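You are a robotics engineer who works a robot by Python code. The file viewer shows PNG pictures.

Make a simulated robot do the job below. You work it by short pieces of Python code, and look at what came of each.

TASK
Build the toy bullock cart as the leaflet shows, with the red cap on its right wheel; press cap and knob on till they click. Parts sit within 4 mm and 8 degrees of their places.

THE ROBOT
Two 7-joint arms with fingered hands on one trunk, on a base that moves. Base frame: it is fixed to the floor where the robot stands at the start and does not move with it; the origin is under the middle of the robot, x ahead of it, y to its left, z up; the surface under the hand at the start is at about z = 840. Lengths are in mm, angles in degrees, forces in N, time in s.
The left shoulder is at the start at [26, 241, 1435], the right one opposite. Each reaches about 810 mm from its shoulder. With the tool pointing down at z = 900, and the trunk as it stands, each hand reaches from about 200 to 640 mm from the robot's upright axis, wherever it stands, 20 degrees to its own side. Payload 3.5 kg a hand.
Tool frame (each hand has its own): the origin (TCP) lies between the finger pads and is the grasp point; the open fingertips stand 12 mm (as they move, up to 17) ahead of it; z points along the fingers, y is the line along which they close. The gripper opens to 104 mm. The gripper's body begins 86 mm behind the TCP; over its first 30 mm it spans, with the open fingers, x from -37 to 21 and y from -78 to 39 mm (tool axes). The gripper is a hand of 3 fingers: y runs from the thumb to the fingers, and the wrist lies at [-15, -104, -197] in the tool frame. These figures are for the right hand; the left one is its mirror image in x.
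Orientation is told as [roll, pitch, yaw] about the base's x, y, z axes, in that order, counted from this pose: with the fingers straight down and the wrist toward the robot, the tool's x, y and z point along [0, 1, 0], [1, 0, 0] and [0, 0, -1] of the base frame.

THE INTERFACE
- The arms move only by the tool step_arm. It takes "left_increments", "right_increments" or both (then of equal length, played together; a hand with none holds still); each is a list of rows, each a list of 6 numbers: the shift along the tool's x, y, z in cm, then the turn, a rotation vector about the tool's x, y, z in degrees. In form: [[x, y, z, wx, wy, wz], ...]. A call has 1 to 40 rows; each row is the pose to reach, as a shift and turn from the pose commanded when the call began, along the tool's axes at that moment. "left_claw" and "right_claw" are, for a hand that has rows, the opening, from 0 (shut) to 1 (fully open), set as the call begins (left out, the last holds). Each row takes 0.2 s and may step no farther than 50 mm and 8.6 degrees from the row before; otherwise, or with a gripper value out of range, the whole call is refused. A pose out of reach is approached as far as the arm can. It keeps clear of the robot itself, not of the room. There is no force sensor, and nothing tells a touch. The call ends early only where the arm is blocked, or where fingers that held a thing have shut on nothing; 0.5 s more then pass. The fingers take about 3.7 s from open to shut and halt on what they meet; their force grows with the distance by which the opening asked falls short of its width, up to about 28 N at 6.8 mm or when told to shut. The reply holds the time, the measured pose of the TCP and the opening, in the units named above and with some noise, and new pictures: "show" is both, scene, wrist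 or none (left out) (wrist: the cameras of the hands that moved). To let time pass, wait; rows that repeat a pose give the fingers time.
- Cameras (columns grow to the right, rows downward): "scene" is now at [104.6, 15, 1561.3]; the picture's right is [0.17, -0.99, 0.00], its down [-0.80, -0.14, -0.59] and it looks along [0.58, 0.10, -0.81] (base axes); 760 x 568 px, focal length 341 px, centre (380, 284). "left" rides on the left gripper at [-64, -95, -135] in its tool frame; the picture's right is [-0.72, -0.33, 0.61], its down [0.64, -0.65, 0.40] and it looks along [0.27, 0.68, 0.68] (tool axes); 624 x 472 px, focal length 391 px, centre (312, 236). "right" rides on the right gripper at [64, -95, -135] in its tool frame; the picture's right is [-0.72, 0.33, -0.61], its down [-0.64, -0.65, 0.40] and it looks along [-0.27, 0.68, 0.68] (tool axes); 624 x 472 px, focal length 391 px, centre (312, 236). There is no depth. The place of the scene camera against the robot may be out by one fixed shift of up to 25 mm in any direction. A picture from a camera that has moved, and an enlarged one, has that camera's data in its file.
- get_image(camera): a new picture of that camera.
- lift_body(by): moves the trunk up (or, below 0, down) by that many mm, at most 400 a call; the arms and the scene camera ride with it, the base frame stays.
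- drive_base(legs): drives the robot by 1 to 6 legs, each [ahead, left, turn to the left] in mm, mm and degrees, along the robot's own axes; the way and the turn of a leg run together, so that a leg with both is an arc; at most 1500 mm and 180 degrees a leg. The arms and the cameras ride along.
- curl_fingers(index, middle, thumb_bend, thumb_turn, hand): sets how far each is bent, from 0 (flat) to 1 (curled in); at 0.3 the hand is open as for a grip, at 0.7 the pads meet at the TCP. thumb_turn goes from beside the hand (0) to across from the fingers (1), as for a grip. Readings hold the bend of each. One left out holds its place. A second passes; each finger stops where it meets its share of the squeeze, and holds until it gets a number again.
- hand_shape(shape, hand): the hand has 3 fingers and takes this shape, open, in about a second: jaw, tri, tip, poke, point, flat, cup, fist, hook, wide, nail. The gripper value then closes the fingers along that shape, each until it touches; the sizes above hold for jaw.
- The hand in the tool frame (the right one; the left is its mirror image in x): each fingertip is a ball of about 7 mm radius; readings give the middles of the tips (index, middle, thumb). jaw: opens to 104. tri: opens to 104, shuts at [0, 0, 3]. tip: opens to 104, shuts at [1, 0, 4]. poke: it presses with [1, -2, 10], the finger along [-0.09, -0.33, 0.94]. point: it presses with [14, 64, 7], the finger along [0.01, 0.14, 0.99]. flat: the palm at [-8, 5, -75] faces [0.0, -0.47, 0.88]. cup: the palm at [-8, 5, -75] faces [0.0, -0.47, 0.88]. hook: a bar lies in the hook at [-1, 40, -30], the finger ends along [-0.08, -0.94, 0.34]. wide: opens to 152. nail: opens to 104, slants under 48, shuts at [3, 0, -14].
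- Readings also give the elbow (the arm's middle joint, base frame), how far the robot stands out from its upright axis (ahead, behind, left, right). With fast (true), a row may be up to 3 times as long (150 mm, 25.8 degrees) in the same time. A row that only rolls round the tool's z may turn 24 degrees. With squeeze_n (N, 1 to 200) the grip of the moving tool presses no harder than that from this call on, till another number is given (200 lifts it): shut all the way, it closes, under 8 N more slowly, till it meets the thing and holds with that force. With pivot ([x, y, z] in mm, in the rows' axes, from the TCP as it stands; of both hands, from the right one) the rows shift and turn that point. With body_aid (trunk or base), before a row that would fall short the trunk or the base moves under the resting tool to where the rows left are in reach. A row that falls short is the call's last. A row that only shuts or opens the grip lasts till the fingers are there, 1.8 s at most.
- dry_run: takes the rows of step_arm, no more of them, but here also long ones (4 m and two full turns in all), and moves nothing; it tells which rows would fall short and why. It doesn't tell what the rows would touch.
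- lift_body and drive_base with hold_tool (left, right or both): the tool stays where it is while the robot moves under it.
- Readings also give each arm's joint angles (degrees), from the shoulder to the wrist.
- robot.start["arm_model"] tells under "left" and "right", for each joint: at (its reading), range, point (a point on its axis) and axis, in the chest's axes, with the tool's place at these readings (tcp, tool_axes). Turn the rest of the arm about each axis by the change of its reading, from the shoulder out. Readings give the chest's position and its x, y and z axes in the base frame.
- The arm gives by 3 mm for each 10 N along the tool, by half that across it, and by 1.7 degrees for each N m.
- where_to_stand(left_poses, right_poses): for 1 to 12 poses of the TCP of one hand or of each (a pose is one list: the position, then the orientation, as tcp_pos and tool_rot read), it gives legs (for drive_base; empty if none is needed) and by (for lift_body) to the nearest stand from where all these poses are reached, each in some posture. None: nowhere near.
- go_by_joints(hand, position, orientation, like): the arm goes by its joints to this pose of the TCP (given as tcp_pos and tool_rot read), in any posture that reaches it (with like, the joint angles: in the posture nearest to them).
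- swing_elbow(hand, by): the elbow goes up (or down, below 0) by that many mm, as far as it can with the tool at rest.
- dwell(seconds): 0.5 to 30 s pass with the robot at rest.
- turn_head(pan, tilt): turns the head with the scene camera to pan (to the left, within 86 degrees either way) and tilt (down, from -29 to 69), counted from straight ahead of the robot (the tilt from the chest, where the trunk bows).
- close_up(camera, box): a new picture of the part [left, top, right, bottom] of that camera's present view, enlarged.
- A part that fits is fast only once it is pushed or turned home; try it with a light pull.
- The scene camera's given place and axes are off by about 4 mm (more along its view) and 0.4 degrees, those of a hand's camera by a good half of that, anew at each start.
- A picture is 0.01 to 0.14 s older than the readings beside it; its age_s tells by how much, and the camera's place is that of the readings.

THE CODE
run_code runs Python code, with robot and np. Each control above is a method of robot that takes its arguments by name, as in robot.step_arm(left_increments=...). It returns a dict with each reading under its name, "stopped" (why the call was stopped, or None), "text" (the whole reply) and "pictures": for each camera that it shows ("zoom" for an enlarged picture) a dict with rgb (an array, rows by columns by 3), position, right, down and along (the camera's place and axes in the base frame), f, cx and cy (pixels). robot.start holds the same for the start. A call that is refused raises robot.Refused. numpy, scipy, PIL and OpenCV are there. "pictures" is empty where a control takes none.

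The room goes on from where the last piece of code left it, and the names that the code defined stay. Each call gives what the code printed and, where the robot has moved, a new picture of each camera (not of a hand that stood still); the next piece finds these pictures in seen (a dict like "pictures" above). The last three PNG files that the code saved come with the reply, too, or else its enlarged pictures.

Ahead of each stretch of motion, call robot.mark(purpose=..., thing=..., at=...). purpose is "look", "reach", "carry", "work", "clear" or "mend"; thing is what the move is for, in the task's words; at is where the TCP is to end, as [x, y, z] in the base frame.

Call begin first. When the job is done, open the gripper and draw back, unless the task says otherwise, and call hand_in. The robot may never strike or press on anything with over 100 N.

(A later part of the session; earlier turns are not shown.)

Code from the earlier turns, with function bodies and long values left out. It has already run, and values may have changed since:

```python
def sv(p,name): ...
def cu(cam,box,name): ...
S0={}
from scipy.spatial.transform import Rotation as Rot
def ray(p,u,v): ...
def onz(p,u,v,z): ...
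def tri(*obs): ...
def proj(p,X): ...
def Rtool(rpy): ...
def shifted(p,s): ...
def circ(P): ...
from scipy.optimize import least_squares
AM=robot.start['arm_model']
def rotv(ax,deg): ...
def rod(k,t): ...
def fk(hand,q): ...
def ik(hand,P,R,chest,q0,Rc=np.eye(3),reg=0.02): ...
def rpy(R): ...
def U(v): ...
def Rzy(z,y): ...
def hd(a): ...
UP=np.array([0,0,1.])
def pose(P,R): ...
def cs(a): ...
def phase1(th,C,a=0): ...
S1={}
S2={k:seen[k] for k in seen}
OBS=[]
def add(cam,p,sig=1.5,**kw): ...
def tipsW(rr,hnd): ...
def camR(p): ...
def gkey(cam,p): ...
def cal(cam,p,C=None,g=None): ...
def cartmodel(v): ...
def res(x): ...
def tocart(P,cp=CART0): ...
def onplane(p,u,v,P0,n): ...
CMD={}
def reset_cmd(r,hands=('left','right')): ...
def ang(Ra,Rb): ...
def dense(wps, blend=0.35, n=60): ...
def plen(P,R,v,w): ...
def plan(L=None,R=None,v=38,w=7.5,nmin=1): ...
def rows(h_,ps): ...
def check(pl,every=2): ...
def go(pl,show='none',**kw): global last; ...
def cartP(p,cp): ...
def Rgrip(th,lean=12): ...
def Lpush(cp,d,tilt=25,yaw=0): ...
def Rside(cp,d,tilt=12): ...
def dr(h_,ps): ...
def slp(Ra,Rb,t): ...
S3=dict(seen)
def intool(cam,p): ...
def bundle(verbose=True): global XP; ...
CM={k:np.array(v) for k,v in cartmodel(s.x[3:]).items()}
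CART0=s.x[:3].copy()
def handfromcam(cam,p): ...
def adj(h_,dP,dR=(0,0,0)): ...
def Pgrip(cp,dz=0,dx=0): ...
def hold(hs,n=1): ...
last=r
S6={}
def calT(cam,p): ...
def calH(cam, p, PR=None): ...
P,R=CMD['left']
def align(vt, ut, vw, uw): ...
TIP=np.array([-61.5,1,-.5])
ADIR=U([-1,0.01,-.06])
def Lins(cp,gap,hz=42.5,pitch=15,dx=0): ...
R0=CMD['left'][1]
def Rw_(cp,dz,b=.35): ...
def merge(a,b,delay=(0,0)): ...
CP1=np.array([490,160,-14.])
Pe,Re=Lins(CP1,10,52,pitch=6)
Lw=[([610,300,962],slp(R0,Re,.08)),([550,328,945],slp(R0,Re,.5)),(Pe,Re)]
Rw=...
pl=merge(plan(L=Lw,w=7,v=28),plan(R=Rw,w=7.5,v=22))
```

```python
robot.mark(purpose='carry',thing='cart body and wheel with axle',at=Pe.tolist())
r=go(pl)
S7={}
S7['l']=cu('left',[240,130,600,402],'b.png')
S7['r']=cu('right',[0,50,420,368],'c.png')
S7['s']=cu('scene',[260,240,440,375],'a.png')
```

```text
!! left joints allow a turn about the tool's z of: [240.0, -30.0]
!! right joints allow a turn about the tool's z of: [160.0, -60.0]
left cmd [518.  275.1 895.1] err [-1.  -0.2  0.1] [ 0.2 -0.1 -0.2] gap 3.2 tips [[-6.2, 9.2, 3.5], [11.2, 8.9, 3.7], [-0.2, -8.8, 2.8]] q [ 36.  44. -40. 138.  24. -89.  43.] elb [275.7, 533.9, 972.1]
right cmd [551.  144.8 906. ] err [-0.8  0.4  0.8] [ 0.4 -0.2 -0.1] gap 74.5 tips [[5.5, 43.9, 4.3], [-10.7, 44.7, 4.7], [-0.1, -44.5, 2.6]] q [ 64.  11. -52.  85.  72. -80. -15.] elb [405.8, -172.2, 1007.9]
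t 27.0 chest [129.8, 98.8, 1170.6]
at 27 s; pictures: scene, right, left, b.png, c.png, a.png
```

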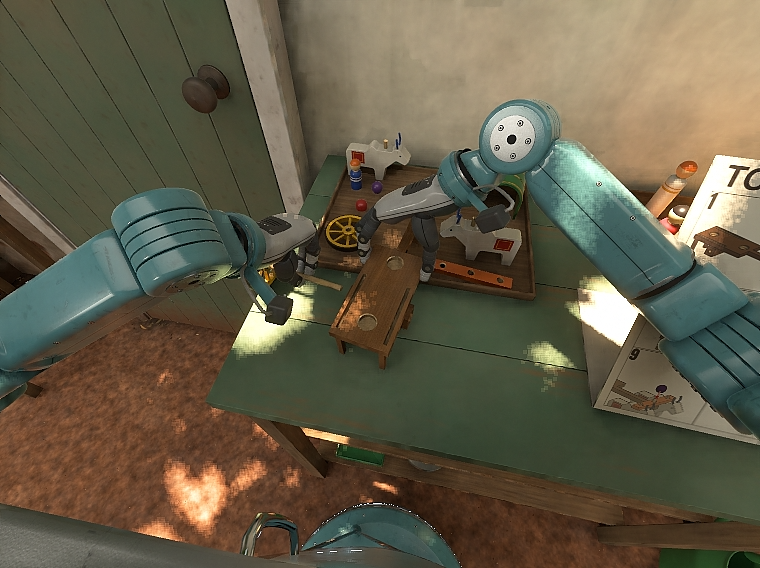

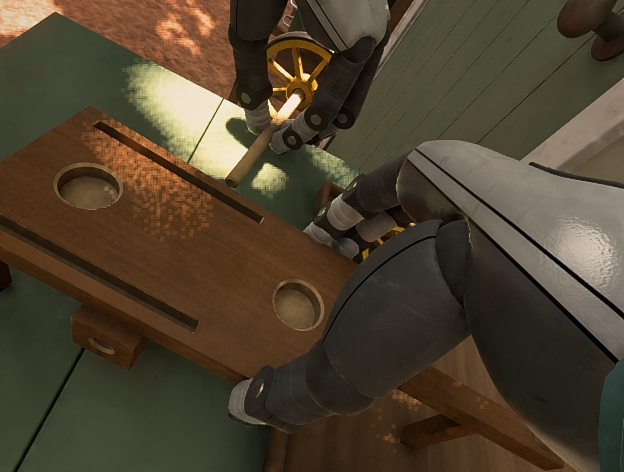

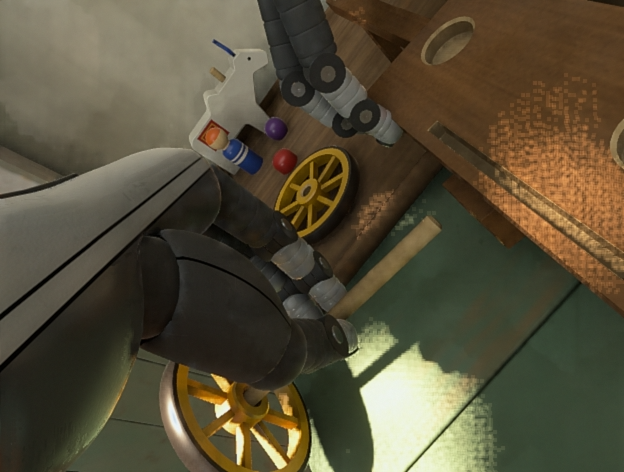

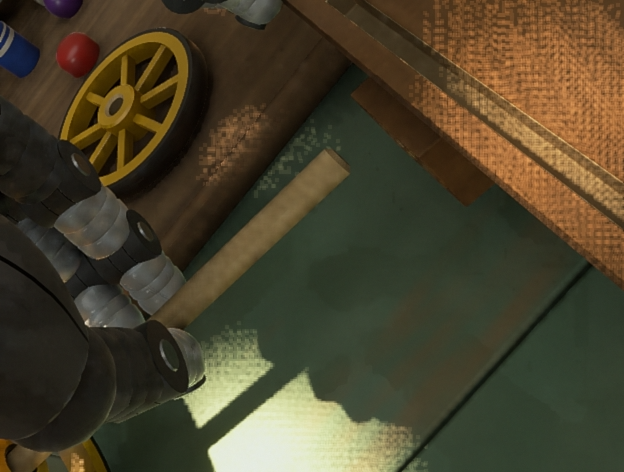

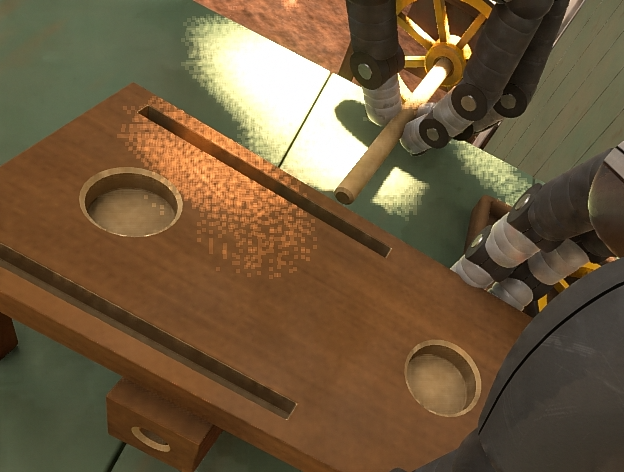

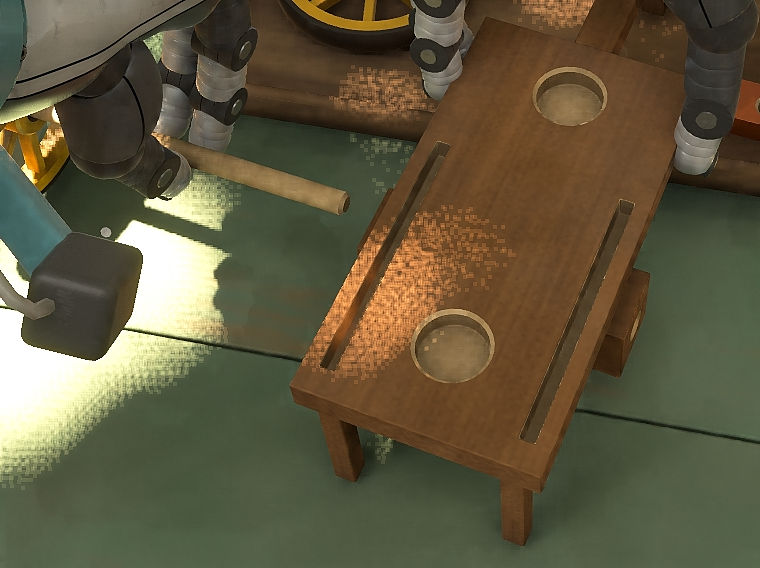

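```python
S7['scene']=seen['scene'];s7=cal('scene',S7['scene'])
print('BL now',onz(s7,594,407,840),'was',onz(cal('scene',S1['scene']),514,421,840))
print('base far now',onz(s7,580,288,840),'was',onz(cal('scene',S1['a']),675,429,840))
print('TL now',onz(s7,714,155,1089.5),'was',onz(cal('scene',S2['scene']),706,161,1089.5))
S7['lf']=cu('scene',[560,260,760,450],'a.png')
S7['lf2']=cu('scene',[600,140,760,290],'b.png')
ch=np.array(last['chest position']);Rc=np.array(last['chest axes']).T
p_,r_,J=fk('right',last['right_joint angles']);print((Rc@J.T).T+ch,Rc@p_+ch)
```

```text
BL now [ 414.4 -132.7  840. ] was [ 398.6 -120.6  840. ]
base far now [ 606.1 -149.   840. ] was [ 592.8 -132.4  840. ]
TL now [ 588.1 -157.9 1089.5] was [ 576.5 -146.5 1089.5]
[[ 149.6  -74.7 1167.4]
 [ 149.6 -141.7 1167.4]
 [ 222.5 -158.3 1116.6]
 [ 406.3 -174.9 1010.1]
 [ 476.2 -114.8 1026. ]
 [ 578.4   28.2 1096.3]
 [ 577.7   62.8 1053.5]] [550.3 144.1 907.1]
at 27 s; pictures: a.png, b.png
```

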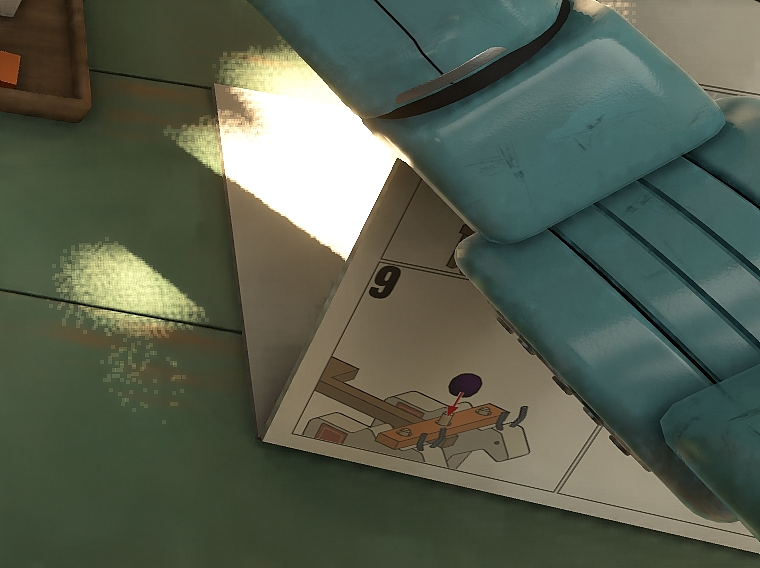

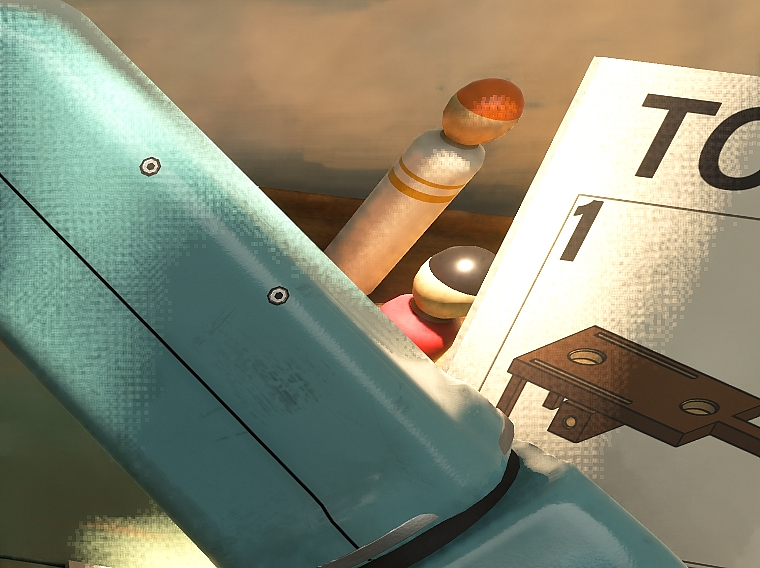

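```python
S7['s2']=cu('scene',[290,255,420,352],'a.png')
S7['l2']=cu('left',[380,110,600,276],'b.png')
S7['r2']=cu('right',[50,250,230,386],'c.png')
```

```text
at 27 s; pictures: a.png, b.png, c.png
```

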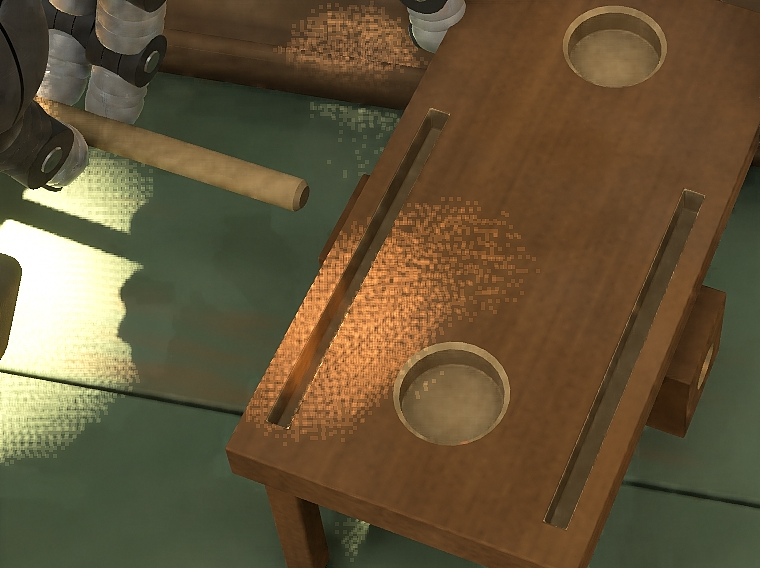

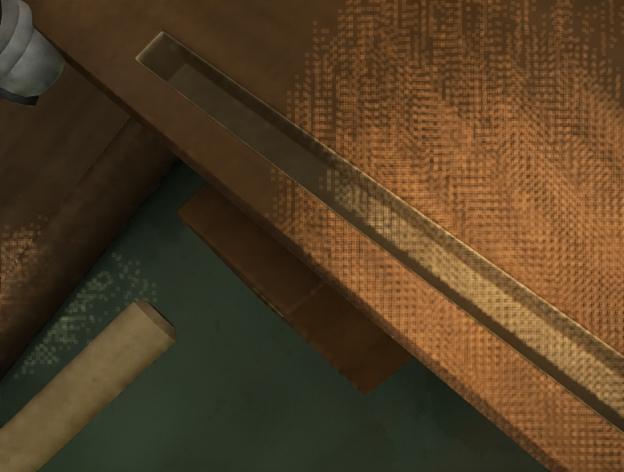

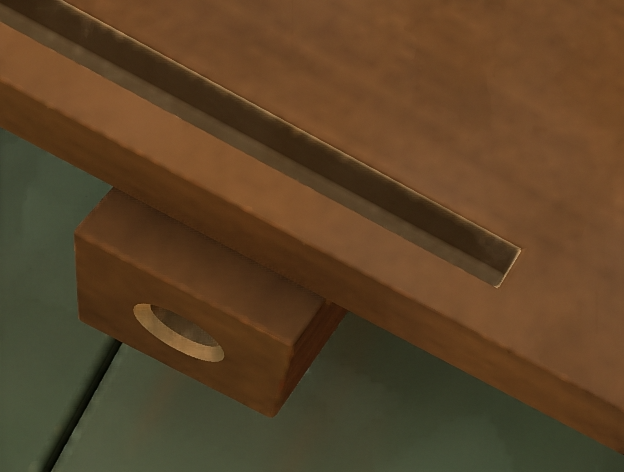

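```python
def cartmodel2(v):
    a,b,w,h,sr,sf,s0,s1,so,si,hw,hz,px,pz,t,bw,bt,bb=v
    m=cartmodel(v[:15])
    m.update(slLri=[s0,si,h],slLfi=[s1,si,h],slRro=[s0,-so,h],slRfo=[s1,-so,h],holeL=[0,hw,hz],dRRb=[-a,-w,h-t],dRLb=[-a,w,h-t])
    for s_,sy in (('L',1),('R',-1)):
        for z_,zz in (('t',bt),('b',bb)):
            for f_,sx in (('f',1),('r',-1)): m['b'+s_+z_+f_]=[sx*bw,sy*hw,zz]
    return {k:np.array(x,float) for k,x in m.items()}
O7=[]
def ob(L,cam,p,**kw):
    for k,v in kw.items(): L.append((cam,p,k,v[0],v[1],1.5))
ob(O7,'scene',S7['s2'],dRL=(226,448),slLr=(265,424),slLri=(289,429),slLf=(429,109),slLfi=(450,114),slRf=(683,190),slRfo=(705,194),slRr=(543,521),slRro=(567,529),seatR=(452,393),seatF=(615,46),bRtf=(727,292),bRtr=(690,384),bRbr=(684,437),hole=(706,366),bLtf=(362,174),bLtr=(319,260),dRLb=(232,473))
ob(O7,'scene',S7['s'],dRL=(290,385),dRR=(543,477),dFL=(488,17),seatR=(453,346),seatF=(570,96))
ob(O7,'left',S7['l2'],slLf=(135,58),slLfi=(163,31),bLtf=(178,210),bLtr=(284,317),bLbr=(367,395))
S7['left']=seen['left'];ob(O7,'left',S7['left'],seatF=(448,41),dFL=(369,89))
ob(O7,'right',S7['r2'],slRf=(522,249),slRfo=(499,287),bRtr=(75,235),bRtf=(292,346),bRbr=(79,319),bRbf=(274,418),hole=(178,332))
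ob(O7,'right',S7['r'],dRL=(134,82),slLr=(148,106),slLri=(136,113),slLf=(392,250),slLfi=(387,258),seatR=(131,202),seatF=(443,378))
Oold=[o for o in OBS if o[2] in CM];ob(Oold,'scene',S2['cart'],bRtr=(250,396),bRtf=(349,410),bRbr=(255,455),bRbf=(348,470))
def perturb(q,g):
    q=dict(q);R=camR(q)@Rot.from_rotvec(np.radians(g[3:])).as_matrix();q['position']=q['position']+g[:3];q['right'],q['down'],q['along']=R.T;return q
def camnow(cam,p): return cal(cam,p) if cam=='scene' else calH(cam,p)
def poseR(x): return Rot.from_euler('xyz',x[3:6],degrees=True).as_matrix()
base7={id(o[1]):camnow(o[0],o[1]) for o in O7};baseo={id(o[1]):cal(o[0],o[1]) for o in Oold};ci={'scene':0,'left':1,'right':2}
def res7(x):
    m=cartmodel2(x[27:]);out=[];R=rotv(UP,x[2]);R7=poseR(x[3:9])
    for c_,p,n,u,v,s_ in Oold: out+=list((proj(baseo[id(p)],R@m[n]+[x[0],x[1],840])-[u,v])/s_)
    for c_,p,n,u,v,s_ in O7: out+=list((proj(perturb(base7[id(p)],x[9+6*ci[c_]:15+6*ci[c_]]),R7@m[n]+x[3:6])-[u,v])/s_)
    return np.r_[out,x[9:27]/np.r_[[.5]*3,[.05]*3,[1.2]*3,[.3]*3,[1.2]*3,[.3]*3]]
s7_=least_squares(res7,np.r_[CART0,490,160,841,0,0,-14,np.zeros(18),69,85,40,65,-40,62,-60,30,35,29,47,42,200,88,11,13,54,28],loss='soft_l1')
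x=s7_.x;print('rms',np.sqrt(np.mean(s7_.fun**2)));print(np.round(x[3:9],2).tolist());print(np.round(x[9:27],2).reshape(3,6).tolist());print(np.round(x[27:],1).tolist())
CM=cartmodel2(x[27:]);C7=x[3:9].copy();G7={c_:x[9+6*i:15+6*i] for c_,i in ci.items()}
def c7(cam,p): return perturb(camnow(cam,p),G7[cam])
tip,e1=tri((c7('scene',S7['s2']),302,195),(c7('right',S7['r']),343,197),(c7('left',S7['l2']),158,319))
base,e2=tri((c7('right',S7['r']),445,64),(c7('left',S7['left']),250,398))
def inC(P,C=None):
    C=C7 if C is None else C;return poseR(C).T@(np.array(P)-C[:3])
print('tip',tip,e1,inC(tip),'base',base,e2,inC(base),np.linalg.norm(tip-base))
def plane_n(p,a_,b_): return U(np.cross(ray(p,*a_)[1],ray(p,*b_)[1]))
N=np.array([plane_n(c7('scene',S7['s2']),(302,195),(100,133)),plane_n(c7('right',S7['r']),(343,197),(445,64)),plane_n(c7('left',S7['l']),(339,160),(170,317))])
d=np.linalg.svd(N)[2][-1];print(100*poseR(C7).T@d,100*N@d)
P,R=CMD['left'];print('tool',R.T@(tip-P),R.T@(base-P),'grip pt',inC(P+R@[0,0,3.3]))
```

```text
rms 1.0412595631041721
[493.36, 157.36, 842.49, -0.39, -2.02, -12.36]
[[0.0, 0.4, -0.14, -0.0, -0.02, 0.01], [0.3, -0.99, -0.25, -0.17, -0.18, -0.25], [-0.31, -2.09, 2.06, -0.07, -0.04, 0.02]]
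[69.5, 84.9, 39.9, 64.9, -40.1, 61.9, -60.7, 28.8, 34.6, 29.4, 45.8, 39.5, 200.0, 87.8, 11.3, 12.8, 52.8, 26.6]
tip [507.1 214.  892.4] [0.5, 0.3, 0.2] [ 3.1 57.9 50.3] base [532.6 333.7 889.5] [0.2, 0.2] [  2.2 180.4  48.2] 122.45760499183228
[   0.6 -100.     1.2] [-0.7  0.2  0.6]
tool [-61.9   4.6  -0.6] [60.  -1.2  9.2] grip pt [  0.9 120.1  50.2]
at 27 s; pictures: none, as the robot has not moved
```

```python
def camC(q,C):
    R=poseR(C);q=dict(q);q['position']=R.T@(q['position']-C[:3])
    for k in ('right','down','along'): q[k]=R.T@q[k]
    return q
C0_=np.array([x[0],x[1],840,0,0,x[2]])
print('foot',tri((camC(c7('scene',S7['s']),C7),524,546),(camC(cal('scene',S2['cart']),C0_),86,421),(camC(cal('scene',S0['cart']),C0_),115,405),(camC(cal('left',S0['h']),C0_),570,426)))
print('hole',tri((camC(c7('scene',S7['s2']),C7),706,366),(camC(cal('scene',S2['cart']),C0_),299,439),(camC(c7('right',S7['r2']),C7),178,332)))
for i,o in enumerate(Oold+O7):
    if np.abs(s7_.fun[2*i:2*i+2]).max()>2: print(o[0],o[2:5],s7_.fun[2*i:2*i+2]*1.5)
t2=cal('scene',S2['tray'])
print('yellow',[circ([onz(t2,*uv,z) for uv in [(91,456),(279,446),(190,381),(180,515)]]) for z in (855,857,859)])
print('tyre',circ([onz(t2,*uv,852) for uv in [(83,462),(286,452),(180,532)]]))
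print('hub2',tri((t2,183,440),(c7('left',S7['l']),115,104),(cal('right',S3['r2']),132,125)))
print('cap',tri((t2,239,338),(c7('left',S7['l']),78,54),(cal('right',S3['r2']),216,89)))
print('table corner',tri((c7('right',seen['right']),53,12),(cal('scene',S2['scene']),208,403),(cal('scene',S0['floor']),81,189)))
print('groove end',tri((c7('right',S7['r']),331,72),(cal('left',robot.start['pictures']['left']),480,389),(cal('scene',S2['scene']),242,333)))
S7['s3']=cu('scene',[370,190,450,260],'a.png')
S7['r3']=cu('right',[370,360,580,472],'b.png')
```

```text
foot (array([-67.4, -33.3,  -1.2]), [0.1, 0.4, 0.3, 0.2])
hole (array([ -0.1, -46. ,  39.6]), [0.0, 0.2, 0.2])
right ('dFR', 234, 450) [ 4.2 -5.1]
scene ('bRtr', 250, 396) [-0.4  7.4]
scene ('bRtf', 349, 410) [-1.8 13.3]
scene ('bRbr', 255, 455) [-0.8 -3.9]
left ('bLtr', 284, 317) [ 3.9 -2.5]
left ('dFL', 369, 89) [-5.1  5.4]
yellow [(array([656.7, 239.1]), np.float64(39.17802157509571)), (array([654.7, 238.5]), np.float64(38.995024737821154)), (array([652.8, 237.9]), np.float64(38.81202790055921))]
tyre (array([653.5, 238.7]), np.float64(42.344433233151044))
hub2 (array([654.9, 239.1, 859.7]), [0.1, 0.1, 0.1])
cap (array([732.5, 231.4, 849.7]), [0.3, 0.3, 0.2])
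table corner (array([341.2, 357.3, 839.1]), [0.4, 2.1, 2.4])
groove end (array([472.8, 365.1, 821.5]), [9.4, 13.9, 20.2])
at 27 s; pictures: a.png, b.png
```

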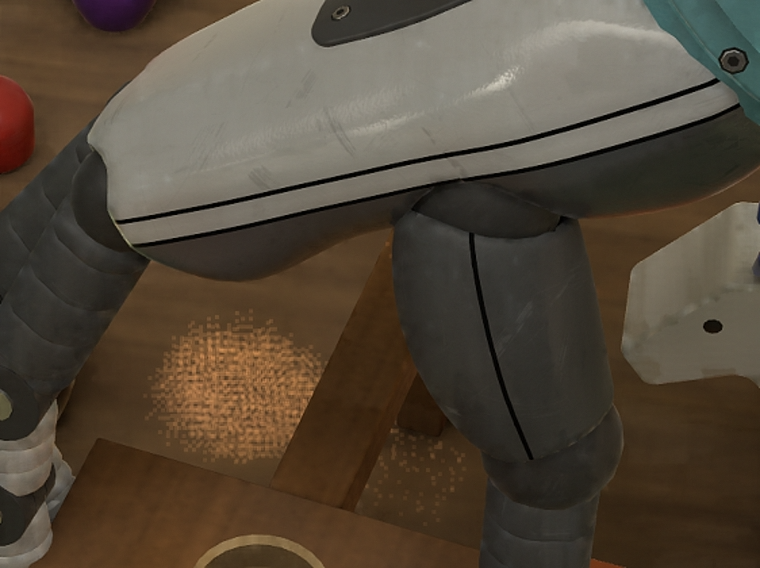

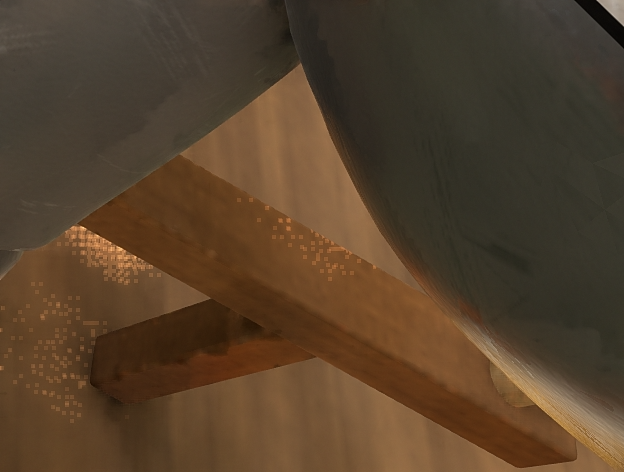

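```python
P,R=CMD['left'];TIP=R.T@(tip-P);ADIR=R.T@poseR(C7)@U([.65,-100,1.4])
def outC(p,C=None):
    C=C7 if C is None else C;return poseR(C)@np.array(p,float)+C[:3]
lf=hd(C7[5]+90);fw=hd(C7[5])
Rin=align(ADIR,[0,1,0],-lf,fw*cs(6)[0]+UP*cs(6)[1])
def Lat(gap,dx=0,dz=0): return (outC([dx,45.8,39.6+dz])+gap*lf-Rin@TIP,Rin)
robot.mark(purpose='work',thing='wheel with axle',at=Lat(-38)[0].tolist())
r=go(plan(L=[Lat(10,0,2),Lat(4)],v=8))
S8={}
S8['s2']=cu('scene',[290,255,420,352],'a.png')
S8['l2']=cu('left',[350,110,570,276],'b.png')
for cam,k in (('scene','s2'),('left','l2')):
    q=c7(cam,S8[k]);print(cam,'tip',proj(q,CMD['left'][0]+Rin@TIP),{n:proj(q,outC(CM[n])) for n in ['holeL','bLtf','bLtr','bLbr','slLf','slLfi']})
```

```text
!! left joints allow a turn about the tool's z of: [240.0, -60.0]
left cmd [513.9 267.5 885.8] err [ 0.6 -0.8  0. ] [-0.1  0.   0.1] gap 3.2 tips [[-6.2, 9.2, 3.5], [11.2, 8.9, 3.7], [-0.2, -8.8, 2.8]] q [ 36.  42. -42. 137.  20. -90.  43.] elb [274.3, 531.5, 966.9]
right cmd [551.  144.8 906. ] err [-0.8  0.4  0.8] [ 0.4 -0.2 -0. ] gap 74.5 
t 28.3 chest [129.8, 98.9, 1170.6]
scene tip [332.1 241. ] {'holeL': array([347.1, 246.2]), 'bLtf': array([364.2, 174.5]), 'bLtr': array([319.1, 258.9]), 'bLbr': array([330.2, 315.9]), 'slLf': array([430.3, 108.3]), 'slLfi': array([450.3, 114.5])}
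left tip [242.4 317.7] {'holeL': array([264.2, 297.8]), 'bLtf': array([167.7, 207.1]), 'bLtr': array([268.2, 309.8]), 'bLbr': array([361.3, 389.1]), 'slLf': array([124.1,  53. ]), 'slLfi': array([150.2,  24.4])}
at 28 s; pictures: scene, left, a.png, b.png
```

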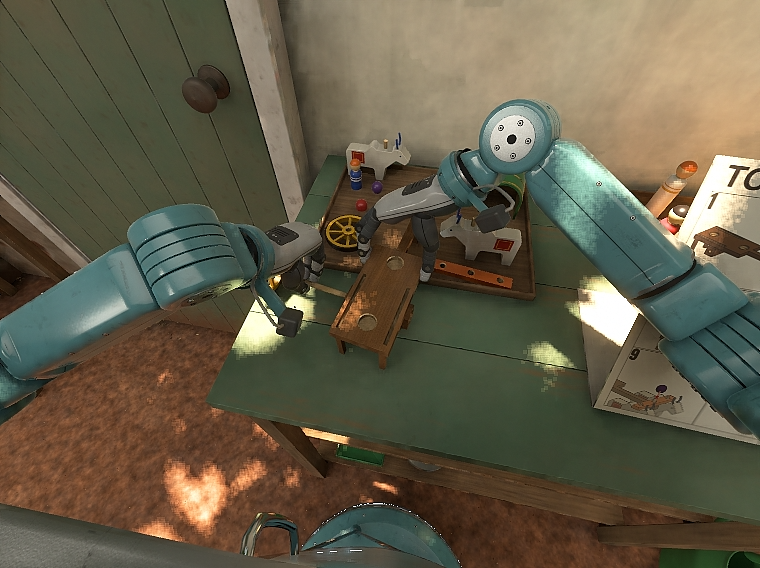

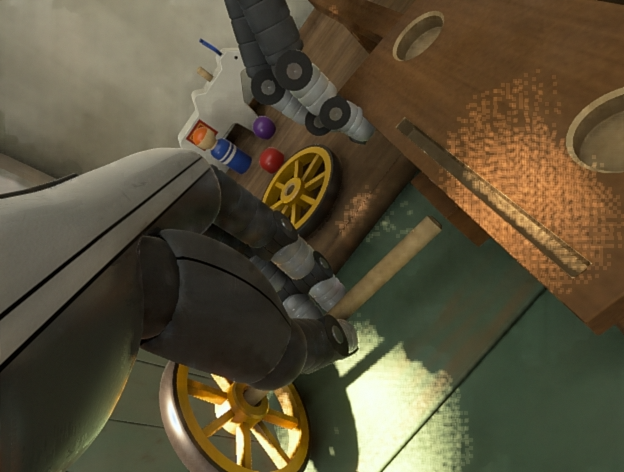

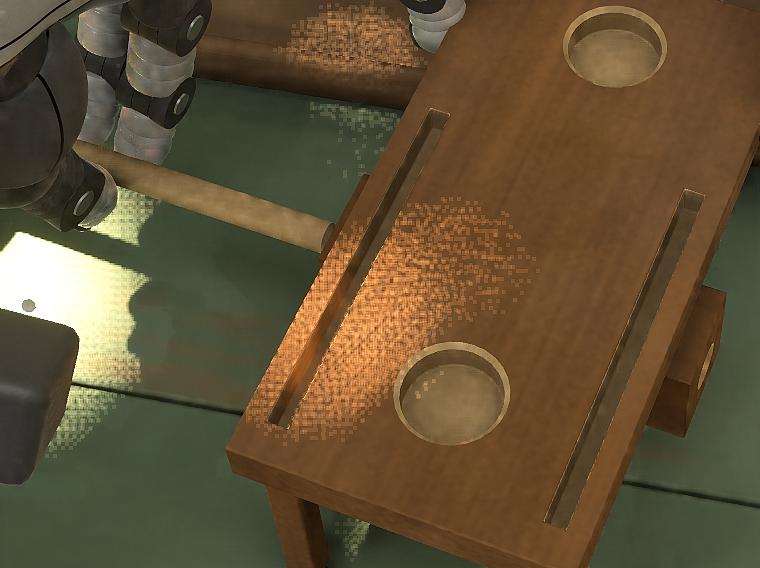

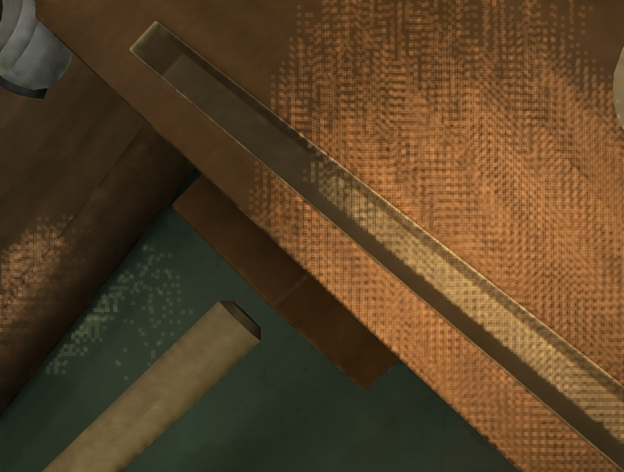

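```python
r=go({'left':[Lat(g_,0,-.2) for g_ in (2,-1,-4,-8,-14,-21,-28,-34,-38)]})
S8['s2']=cu('scene',[290,235,420,332],'a.png')
```

```text
!! left joints allow a turn about the tool's z of: [250.0, -50.0]
left cmd [504.9 226.5 885.6] err [-1.4 -0.4  0.4] [-0.1  0.   0.1] gap 3.2 tips [[-6.2, 9.2, 3.5], [11.2, 8.9, 3.7], [-0.2, -8.8, 2.8]] q [ 38.  34. -48. 137.  14. -96.  45.] elb [289.1, 491.3, 946.8]
right cmd [551.  144.8 906. ] err [-0.8  0.4  0.8] [ 0.4 -0.2 -0. ] gap 74.5 
t 30.6 chest [129.8, 98.9, 1170.6]
at 31 s; pictures: scene, left, a.png
```

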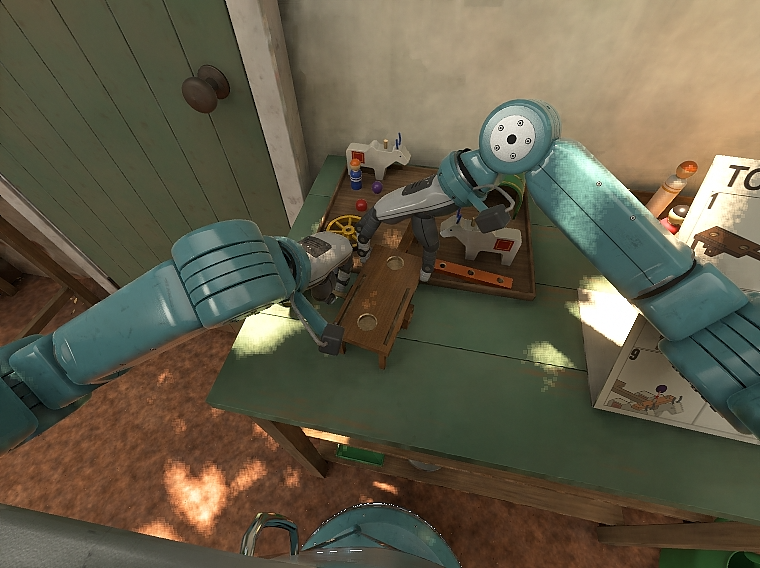

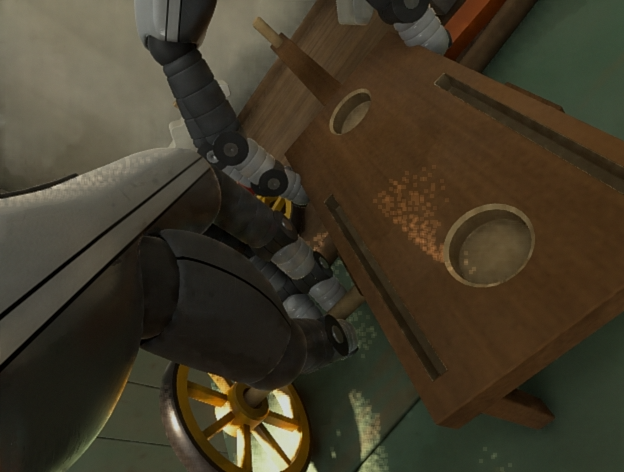

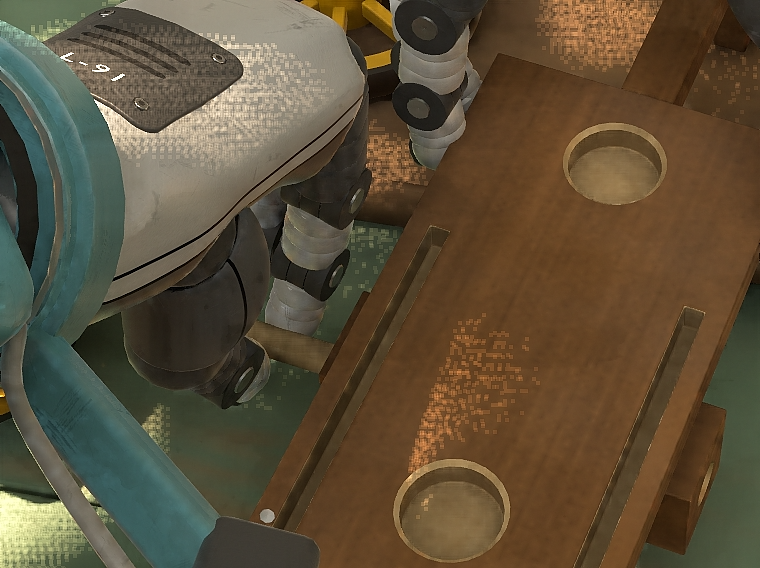

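```python
Rpush=Rzy(-lf*cs(20)[0]-UP*cs(20)[1],fw)
def Q(d,z=0,dx=0): return outC([0,0,39.6])+d*lf+z*UP+dx*fw
P,R=CMD['left']
robot.mark(purpose='reach',thing='left wheel',at=Q(165).tolist())
pl=plan(L=[(Q(80,35),R),(Q(108,76),slp(R,Rpush,.25)),(Q(165,72),slp(R,Rpush,.7)),(Q(176,35),Rpush)],v=25)
pl['left']=[CMD['left']]*2+pl['left'];check(pl,4)
r=go(pl,left_claw=0.17)
S8['s2']=cu('scene',[250,235,420,362],'a.png')
```

```text
left 15 rows
   3 [509.5 238.3 919.1] q [ 41  35 -42 139  22 -99  44] 0.0 elb [303. 498. 960.] wr [ 391.  276. 1105.]
   7 [519.5 283.1 956.7] q [ 26  45 -10 132  60 -78  38] 0.0 elb [241. 549. 968.] wr [ 429.  406. 1120.]
   11 [528.1 322.4 942.5] q [ 15  39   7 111  89 -72  19] 0.0 elb [200. 531. 938.] wr [ 459.  511. 1042.]
   14 [529.7 329.8 917.1] q [ 13  32  10  98 100 -74  10] 0.0 elb [196. 505. 918.] wr [468. 538. 970.]
every row is in reach
left fingertips at the last pose, as now bent (base frame): [[536.0, 322.0, 921.0], [538.0, 328.0, 905.0], [519.0, 329.0, 916.0]]
!! left joints allow a turn about the tool's z of: [90.0, -160.0]
left cmd [529.7 329.8 917.1] err [-1.8 -0.5 -0.7] [0.  0.1 0.4] gap 14.8 tips [[-5.5, 17.0, 3.3], [10.8, 15.8, 3.1], [0.2, -14.8, 2.9]] q [ 12.  37.   6.  98. 104. -69.   9.] elb [189.6, 520.7, 928.4]
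right cmd [551.  144.8 906. ] err [-0.7  0.3  0.8] [ 0.3 -0.2  0.1] gap 74.5 
t 35.2 chest [129.5, 98.8, 1171.5]
at 35 s; pictures: scene, left, a.png
```

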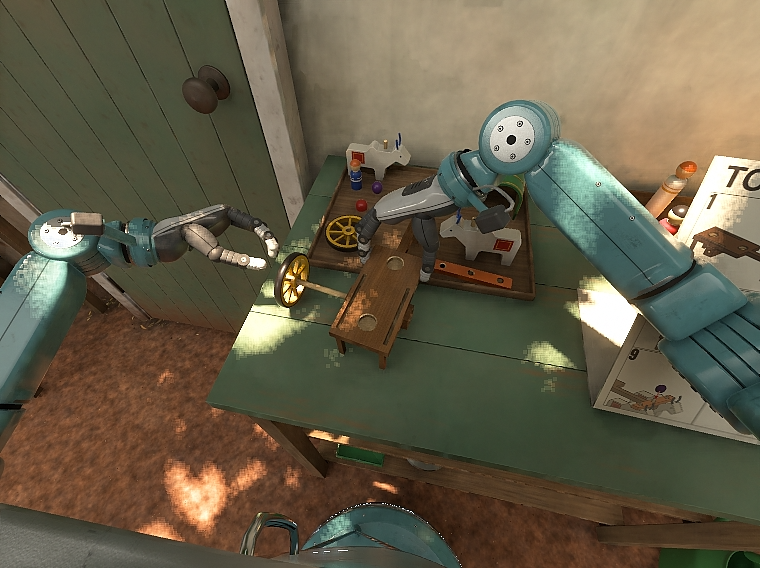

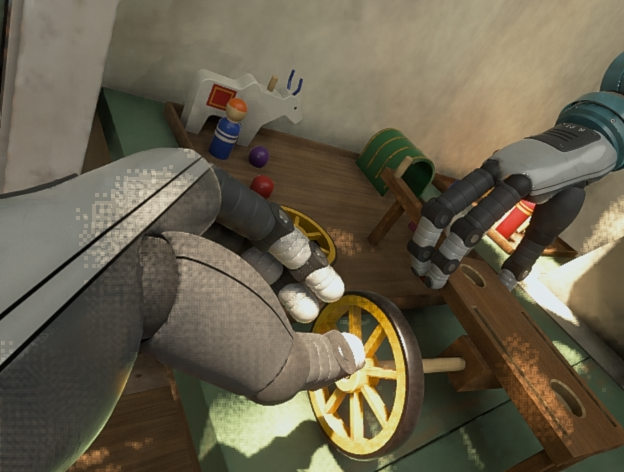

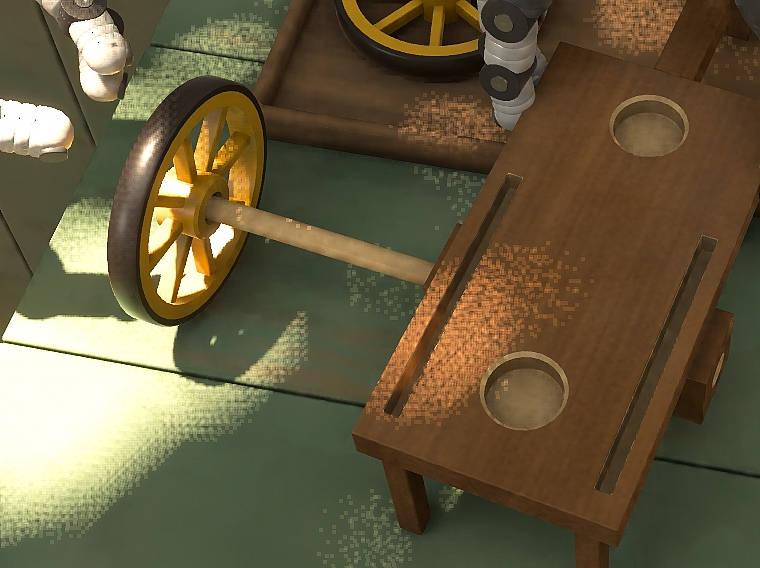

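```python
q=c7('scene',S8['s2']);print(inC(onz(q,211,210,881.5)))
robot.mark(purpose='work',thing='left wheel',at=Q(73).tolist())
a_=plan(L=[(Q(168,2,-2),Rpush),(Q(158,-2,-2),Rpush)],v=14)['left']
a_+=[(Q(d_,-2,-2),Rpush) for d_ in (153,147,138,127,116,105,95,86,80,76)]
r=go({'left':a_},left_claw=0)
S8['s2']=cu('scene',[300,240,430,337],'a.png')
S8['r2']=cu('right',[20,260,200,396],'c.png')
```

```text
[ -3.6 128.4  40. ]
!! left joints allow a turn about the tool's z of: [150.0, -190.0]
left cmd [506.4 232.6 880.1] err [-0.1  0.2 -0.8] [0.1 0.2 0.4] gap 0.0 tips [[-5.7, 3.9, 4.0], [11.0, 4.2, 3.3], [0.1, -4.7, 2.8]] q [  7.  28.  -4. 107.  92. -58.  13.] elb [167.8, 483.5, 901.4]
right cmd [551.  144.8 906. ] err [-0.8  0.3  0.8] [ 0.3 -0.2 -0. ] gap 74.5 
t 38.4 chest [129.5, 98.8, 1171.5]
at 38 s; pictures: scene, left, a.png, c.png
```

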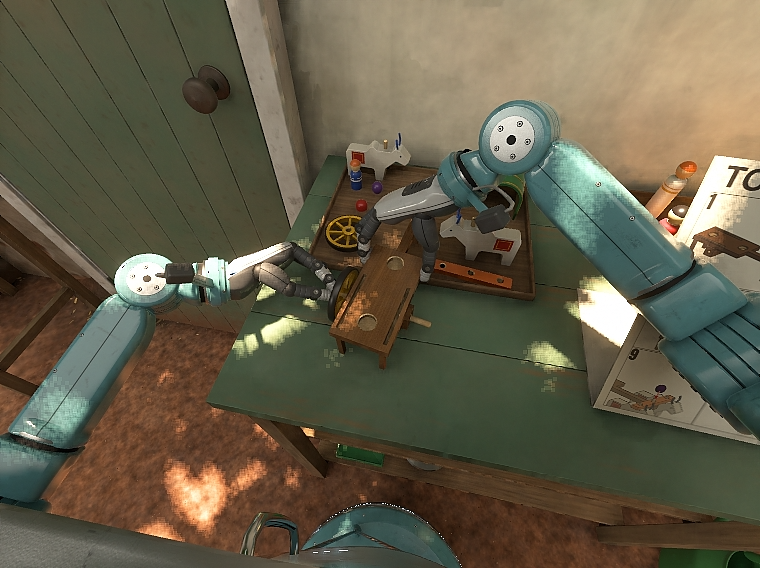

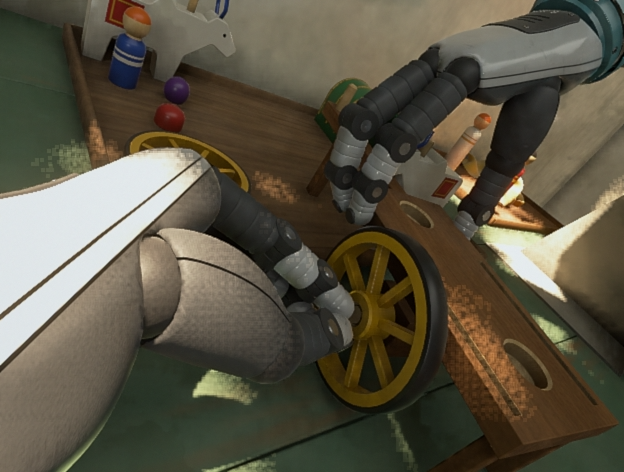

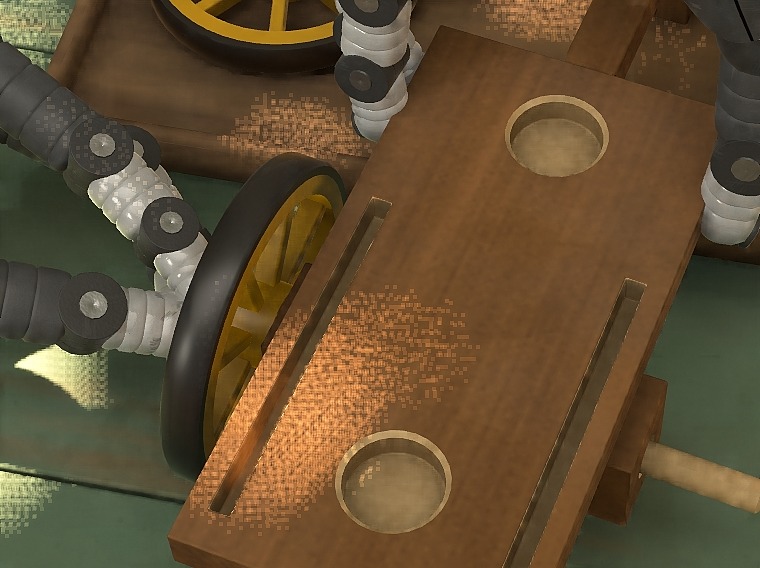

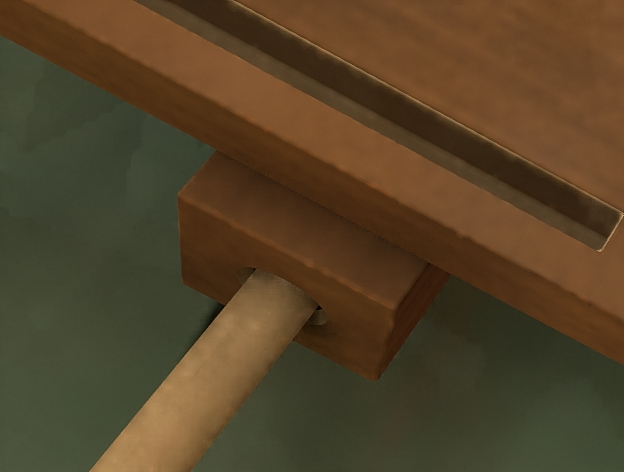

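```python
S8['s2']=cu('scene',[315,255,445,352],'a.png')
S8['r2']=cu('right',[0,290,200,441],'c.png')
S8['r3']=cu('right',[160,80,340,216],'b.png')
```

```text
at 38 s; pictures: a.png, c.png, b.png
```

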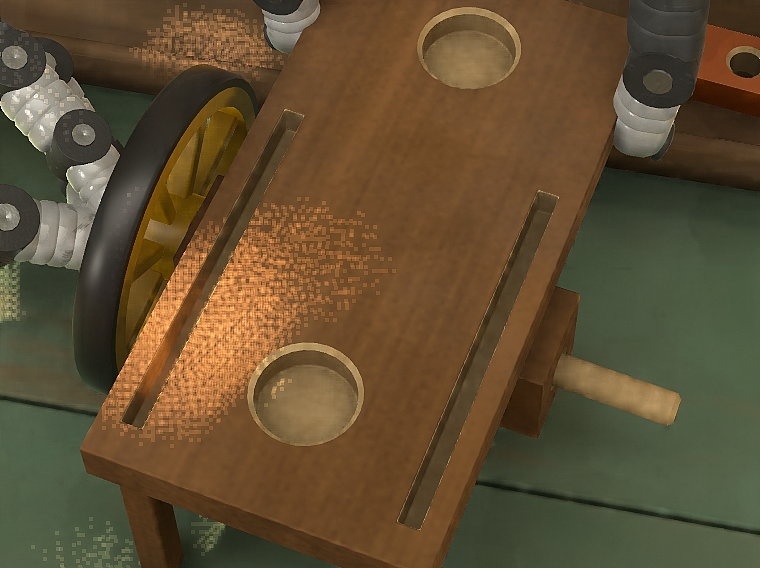

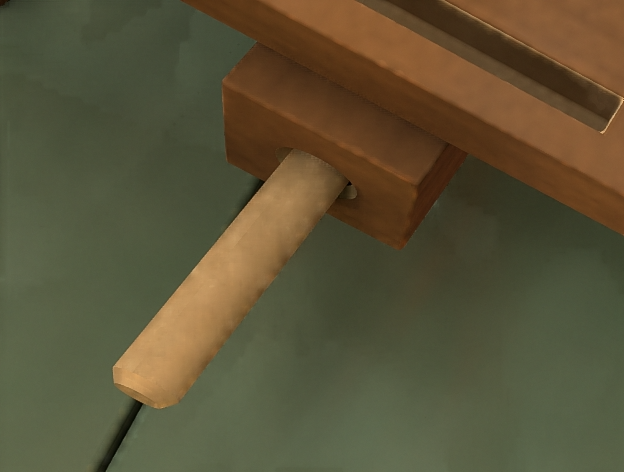

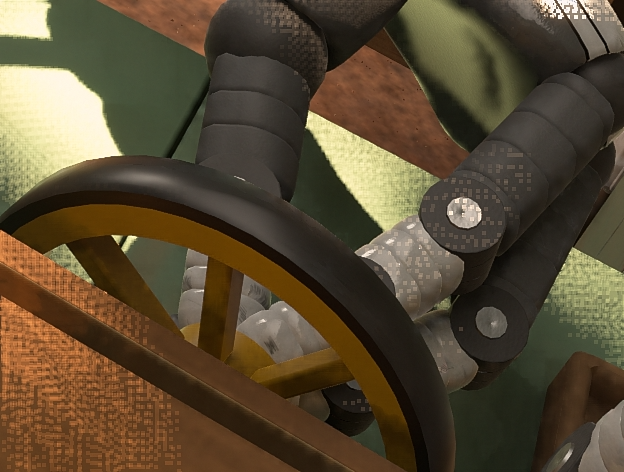

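```python
t_,e_=tri((c7('scene',S8['s2']),677,410),(c7('right',S8['r2']),136,394));print(t_,inC(t_),e_)
# model of the elbow choice: keeps away from joint ends
def ik2(hand,P,R,chest,q0,Rc):
    m=AM[hand];lo,hi=np.array(m['range']).T
    Pl=Rc.T@(np.array(P)-chest);Rl=Rc.T@R
    def res(q):
        p,r,_=fk(hand,q);mg=np.maximum(0,35-np.minimum(q-lo,hi-q))
        return np.r_[p-Pl,200*Rot.from_matrix(r@Rl.T).as_rotvec(),.02*(q-q0),.04*mg]
    s=least_squares(res,np.clip(q0,lo+1.1,hi-1.1),bounds=(lo+1,hi-1),max_nfev=60)
    p,r,J=fk(hand,s.x);return s.x,np.linalg.norm(s.fun[:6]),(Rc@J.T).T+chest
LB=np.array([414,-133,840.]);LT=np.array([588,-158,1090.]);LW=np.array([-35,-420,0.])
LEAF=np.array([LB+(LT-LB)*u+LW*v for u in np.linspace(0,1,21) for v in np.linspace(0,.6,15)])
def leafd(J):
    pts_=np.array([J[a_]+(J[b_]-J[a_])*t for a_,b_ in ((2,3),(3,4),(4,5),(5,6)) for t in np.linspace(0,1,9)])
    return np.sqrt(((pts_[:,None]-LEAF[None])**2).sum(2)).min()
ch=np.array(last['chest position']);Rc=np.array(last['chest axes']).T
print('now',leafd((Rc@fk('right',last['right_joint angles'])[2].T).T+ch))
def sim(h_,ps,shift=(0,0,0),turn=0):
    b0=np.array([77,98.8,0]);T=rotv(UP,turn)
    ch=b0+T@(np.array(last['chest position'])-b0)+shift;Rc=T@np.array(last['chest axes']).T;q=np.array(last[h_+'_joint angles']);prev=CMD[h_]
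    for w_ in ps:
        P,R=w_[:2];Pd,Rd=dense([prev,(P,R)],n=5);dm=1e9;zm=1e9
        for i in range(1,6):
            q,er,J=ik2(h_,Pd[i],Rd[i].as_matrix(),ch,q,Rc);dm=min(dm,leafd(J))
            zm=min(zm,min(np.hypot(max(0,330-j[0]),j[2]-839) if j[1]<357 else np.linalg.norm([max(0,335-j[0]),j[1]-357,j[2]-839]) for j in J[3:6]))
        prev=(P,R);print('  ',np.round(P),'q',np.round(q).astype(int),round(er,1),'elb',np.round(J[3]),'wr',np.round(J[5]),'leaf',round(dm),'table',round(zm))
def Rside(d,tilt=10): return Q(-d),Rzy(lf*cs(tilt)[0]-UP*cs(tilt)[1],fw)
def Rtop(yaw,tilt=0): 
    # tilt>0: index side (right hand +x) goes down
    return Rtool([0,0,yaw])@rotv([0,1,0],-tilt)
for sh,tu in (((0,70,0),0),((0,100,0),0)):
    print(sh,tu)
    sim('right',[CMD['right'],(np.array([655,239,856]),Rtop(30,10)),Rside(100),Rside(55),(np.array([731,231,856]),Rtop(40,10)),Rside(100)],sh,tu)
    sim('left',[CMD['left']],sh,tu)
```

```text
[475.1  85.2 882.3] [ -1.  -74.7  39.4] [0.0, 0.0]
now 65.29769853632946
(0, 70, 0) 0
   [551. 145. 906.] q [ 63  22 -51  91  79 -80 -19] 0.0 elb [ 394. -162. 1014.] wr [ 580.   30. 1096.] leaf 76 table 171
   [655 239 856] q [ 71  -1 -72  72  28 -72  36] 0.0 elb [ 419.  -41. 1035.] wr [ 555.  203. 1053.] leaf 86 table 171
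   [471.  60. 882.] q [ -9  45 -24 124  34  -3  79] 0.0 elb [ 106. -276.  949.] wr [ 326. -110.  901.] leaf 91 table 63
   [480. 104. 882.] q [ -5  35 -27 123  30 -11  76] 0.0 elb [ 111. -232.  914.] wr [336. -66. 901.] leaf 96 table 62
   [731 231 856] q [ 79  -7 -72  42  46 -53   9] 0.0 elb [ 430.   -7. 1074.] wr [ 638.  179. 1053.] leaf 73 table 88
   [471.  60. 882.] q [ -9  44 -23 124  47  -4  66] 0.0 elb [ 103. -272.  946.] wr [ 326. -110.  901.] leaf 72 table 63
   [506. 233. 880.] q [  9  22 -11 110  80 -55  20] 0.0 elb [180. 516. 887.] wr [445. 441. 933.] leaf 533 table 126
(0, 100, 0) 0
   [551. 145. 906.] q [ 63  26 -50  93  82 -80 -21] 0.0 elb [ 386. -156. 1017.] wr [ 580.   30. 1096.] leaf 83 table 173
   [655 239 856] q [ 68   4 -68  78  27 -74  33] 0.0 elb [ 414.  -36. 1021.] wr [ 555.  203. 1053.] leaf 92 table 169
   [471.  60. 882.] q [-10  52 -24 123  46   3  72] 0.0 elb [ 112. -273.  976.] wr [ 326. -110.  901.] leaf 91 table 63
   [480. 104. 882.] q [ -7  40 -25 123  41  -7  69] 0.0 elb [ 111. -228.  933.] wr [336. -66. 901.] leaf 96 table 62
   [731 231 856] q [ 77  -1 -70  51  45 -55   9] 0.0 elb [ 432.  -10. 1063.] wr [ 638.  179. 1053.] leaf 81 table 99
   [471.  60. 882.] q [ -9  53 -25 123  56   3  63] 0.0 elb [ 115. -275.  979.] wr [ 326. -110.  901.] leaf 79 table 63
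   [506. 233. 880.] q [ 10  18 -14 111  74 -54  23] 0.0 elb [184. 526. 880.] wr [445. 441. 933.] leaf 533 table 126
at 38 s; pictures: none, as the robot has not moved
```

```python
P,R=CMD['right']
w_=[(P+[0,0,28],R),(P+[6,12,62],slp(R,Rtop(30,11),.3))];sim('right',w_)
robot.mark(purpose='reach',thing='right wheel',at=[655,239,856])
pl=plan(R=w_,v=20);pl['right']=[CMD['right']]*3+pl['right']
r=go(pl,right_claw=0.97)
r=robot.drive_base(legs=[[0,85,0]],hold_tool='left');last=r;print(r['text'])
```

```text
[551. 145. 934.] q [ 69  11 -54  85  76 -80 -12] 0.0 elb [ 417. -178. 1032.] wr [ 580.   30. 1124.] leaf 67 table 177
   [557. 157. 968.] q [ 74  11 -58  94  65 -80  10] 0.0 elb [ 429. -177. 1057.] wr [ 541.   55. 1166.] leaf 75 table 196
!! right joints allow a turn about the tool's z of: [140.0, -80.0]
left cmd [506.4 232.6 880.1] err [ 0.1  0.3 -0.8] [0.1 0.2 0.4] gap 0.0 
right cmd [557.  156.8 968. ] err [ 0.1 -1.4 -0.3] [ 0.1 -0.1  0.1] gap 96.4 tips [[5.7, 56.7, 3.1], [-11.4, 56.7, 4.2], [0.0, -57.4, 1.8]] q [ 71.   9. -53.  94.  61. -84.   7.] elb [423.0, -169.5, 1039.6]
t 42.0 chest [129.7, 98.9, 1171.5]
time_s: 44.5
left_tcp_pos: [506.1, 232.9, 879.0]
left_tool_rot: [-70.0, 0.2, -12.0]
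left_finger_gap: 0.0
left_shape: jaw
left_bend: [0.7, 0.71, 0.7, 1.0]
left_fingertips: [[-5.9, 4.3, 4.4], [11.0, 4.2, 3.3], [1.5, -5.0, 3.2]]
left_joint angles: [10.1, 21.3, -14.1, 110.8, 77.0, -52.6, 22.3]
left_elbow: [180.5, 526.2, 886.1]
right_tcp_pos: [556.7, 242.6, 966.1]
right_tool_rot: [5.3, 1.8, 62.5]
right_finger_gap: 96.4
right_shape: jaw
right_bend: [0.31, 0.31, 0.33, 0.97]
right_fingertips: [[5.7, 56.7, 3.1], [-11.4, 56.7, 4.2], [0.0, -57.4, 1.8]]
right_joint angles: [70.6, 9.2, -53.4, 94.3, 61.3, -84.3, 7.1]
right_elbow: [422.6, -82.1, 1037.3]
trunk travel left (down, up): [-265.0, 489.0]
robot x, y, heading: [73.2, 185.8, 0.2]
stands out: [539.0, 240.0, 410.0, 333.0]
chest position: [130.0, 183.7, 1170.5]
chest axes: [[0.9876, 0.0001, -0.157], [-0.0001, 1.0, 0.0], [0.157, 0.0, 0.9876]]
head pan, tilt: [9.7, 53.9]
at 44 s; pictures: scene, right
```

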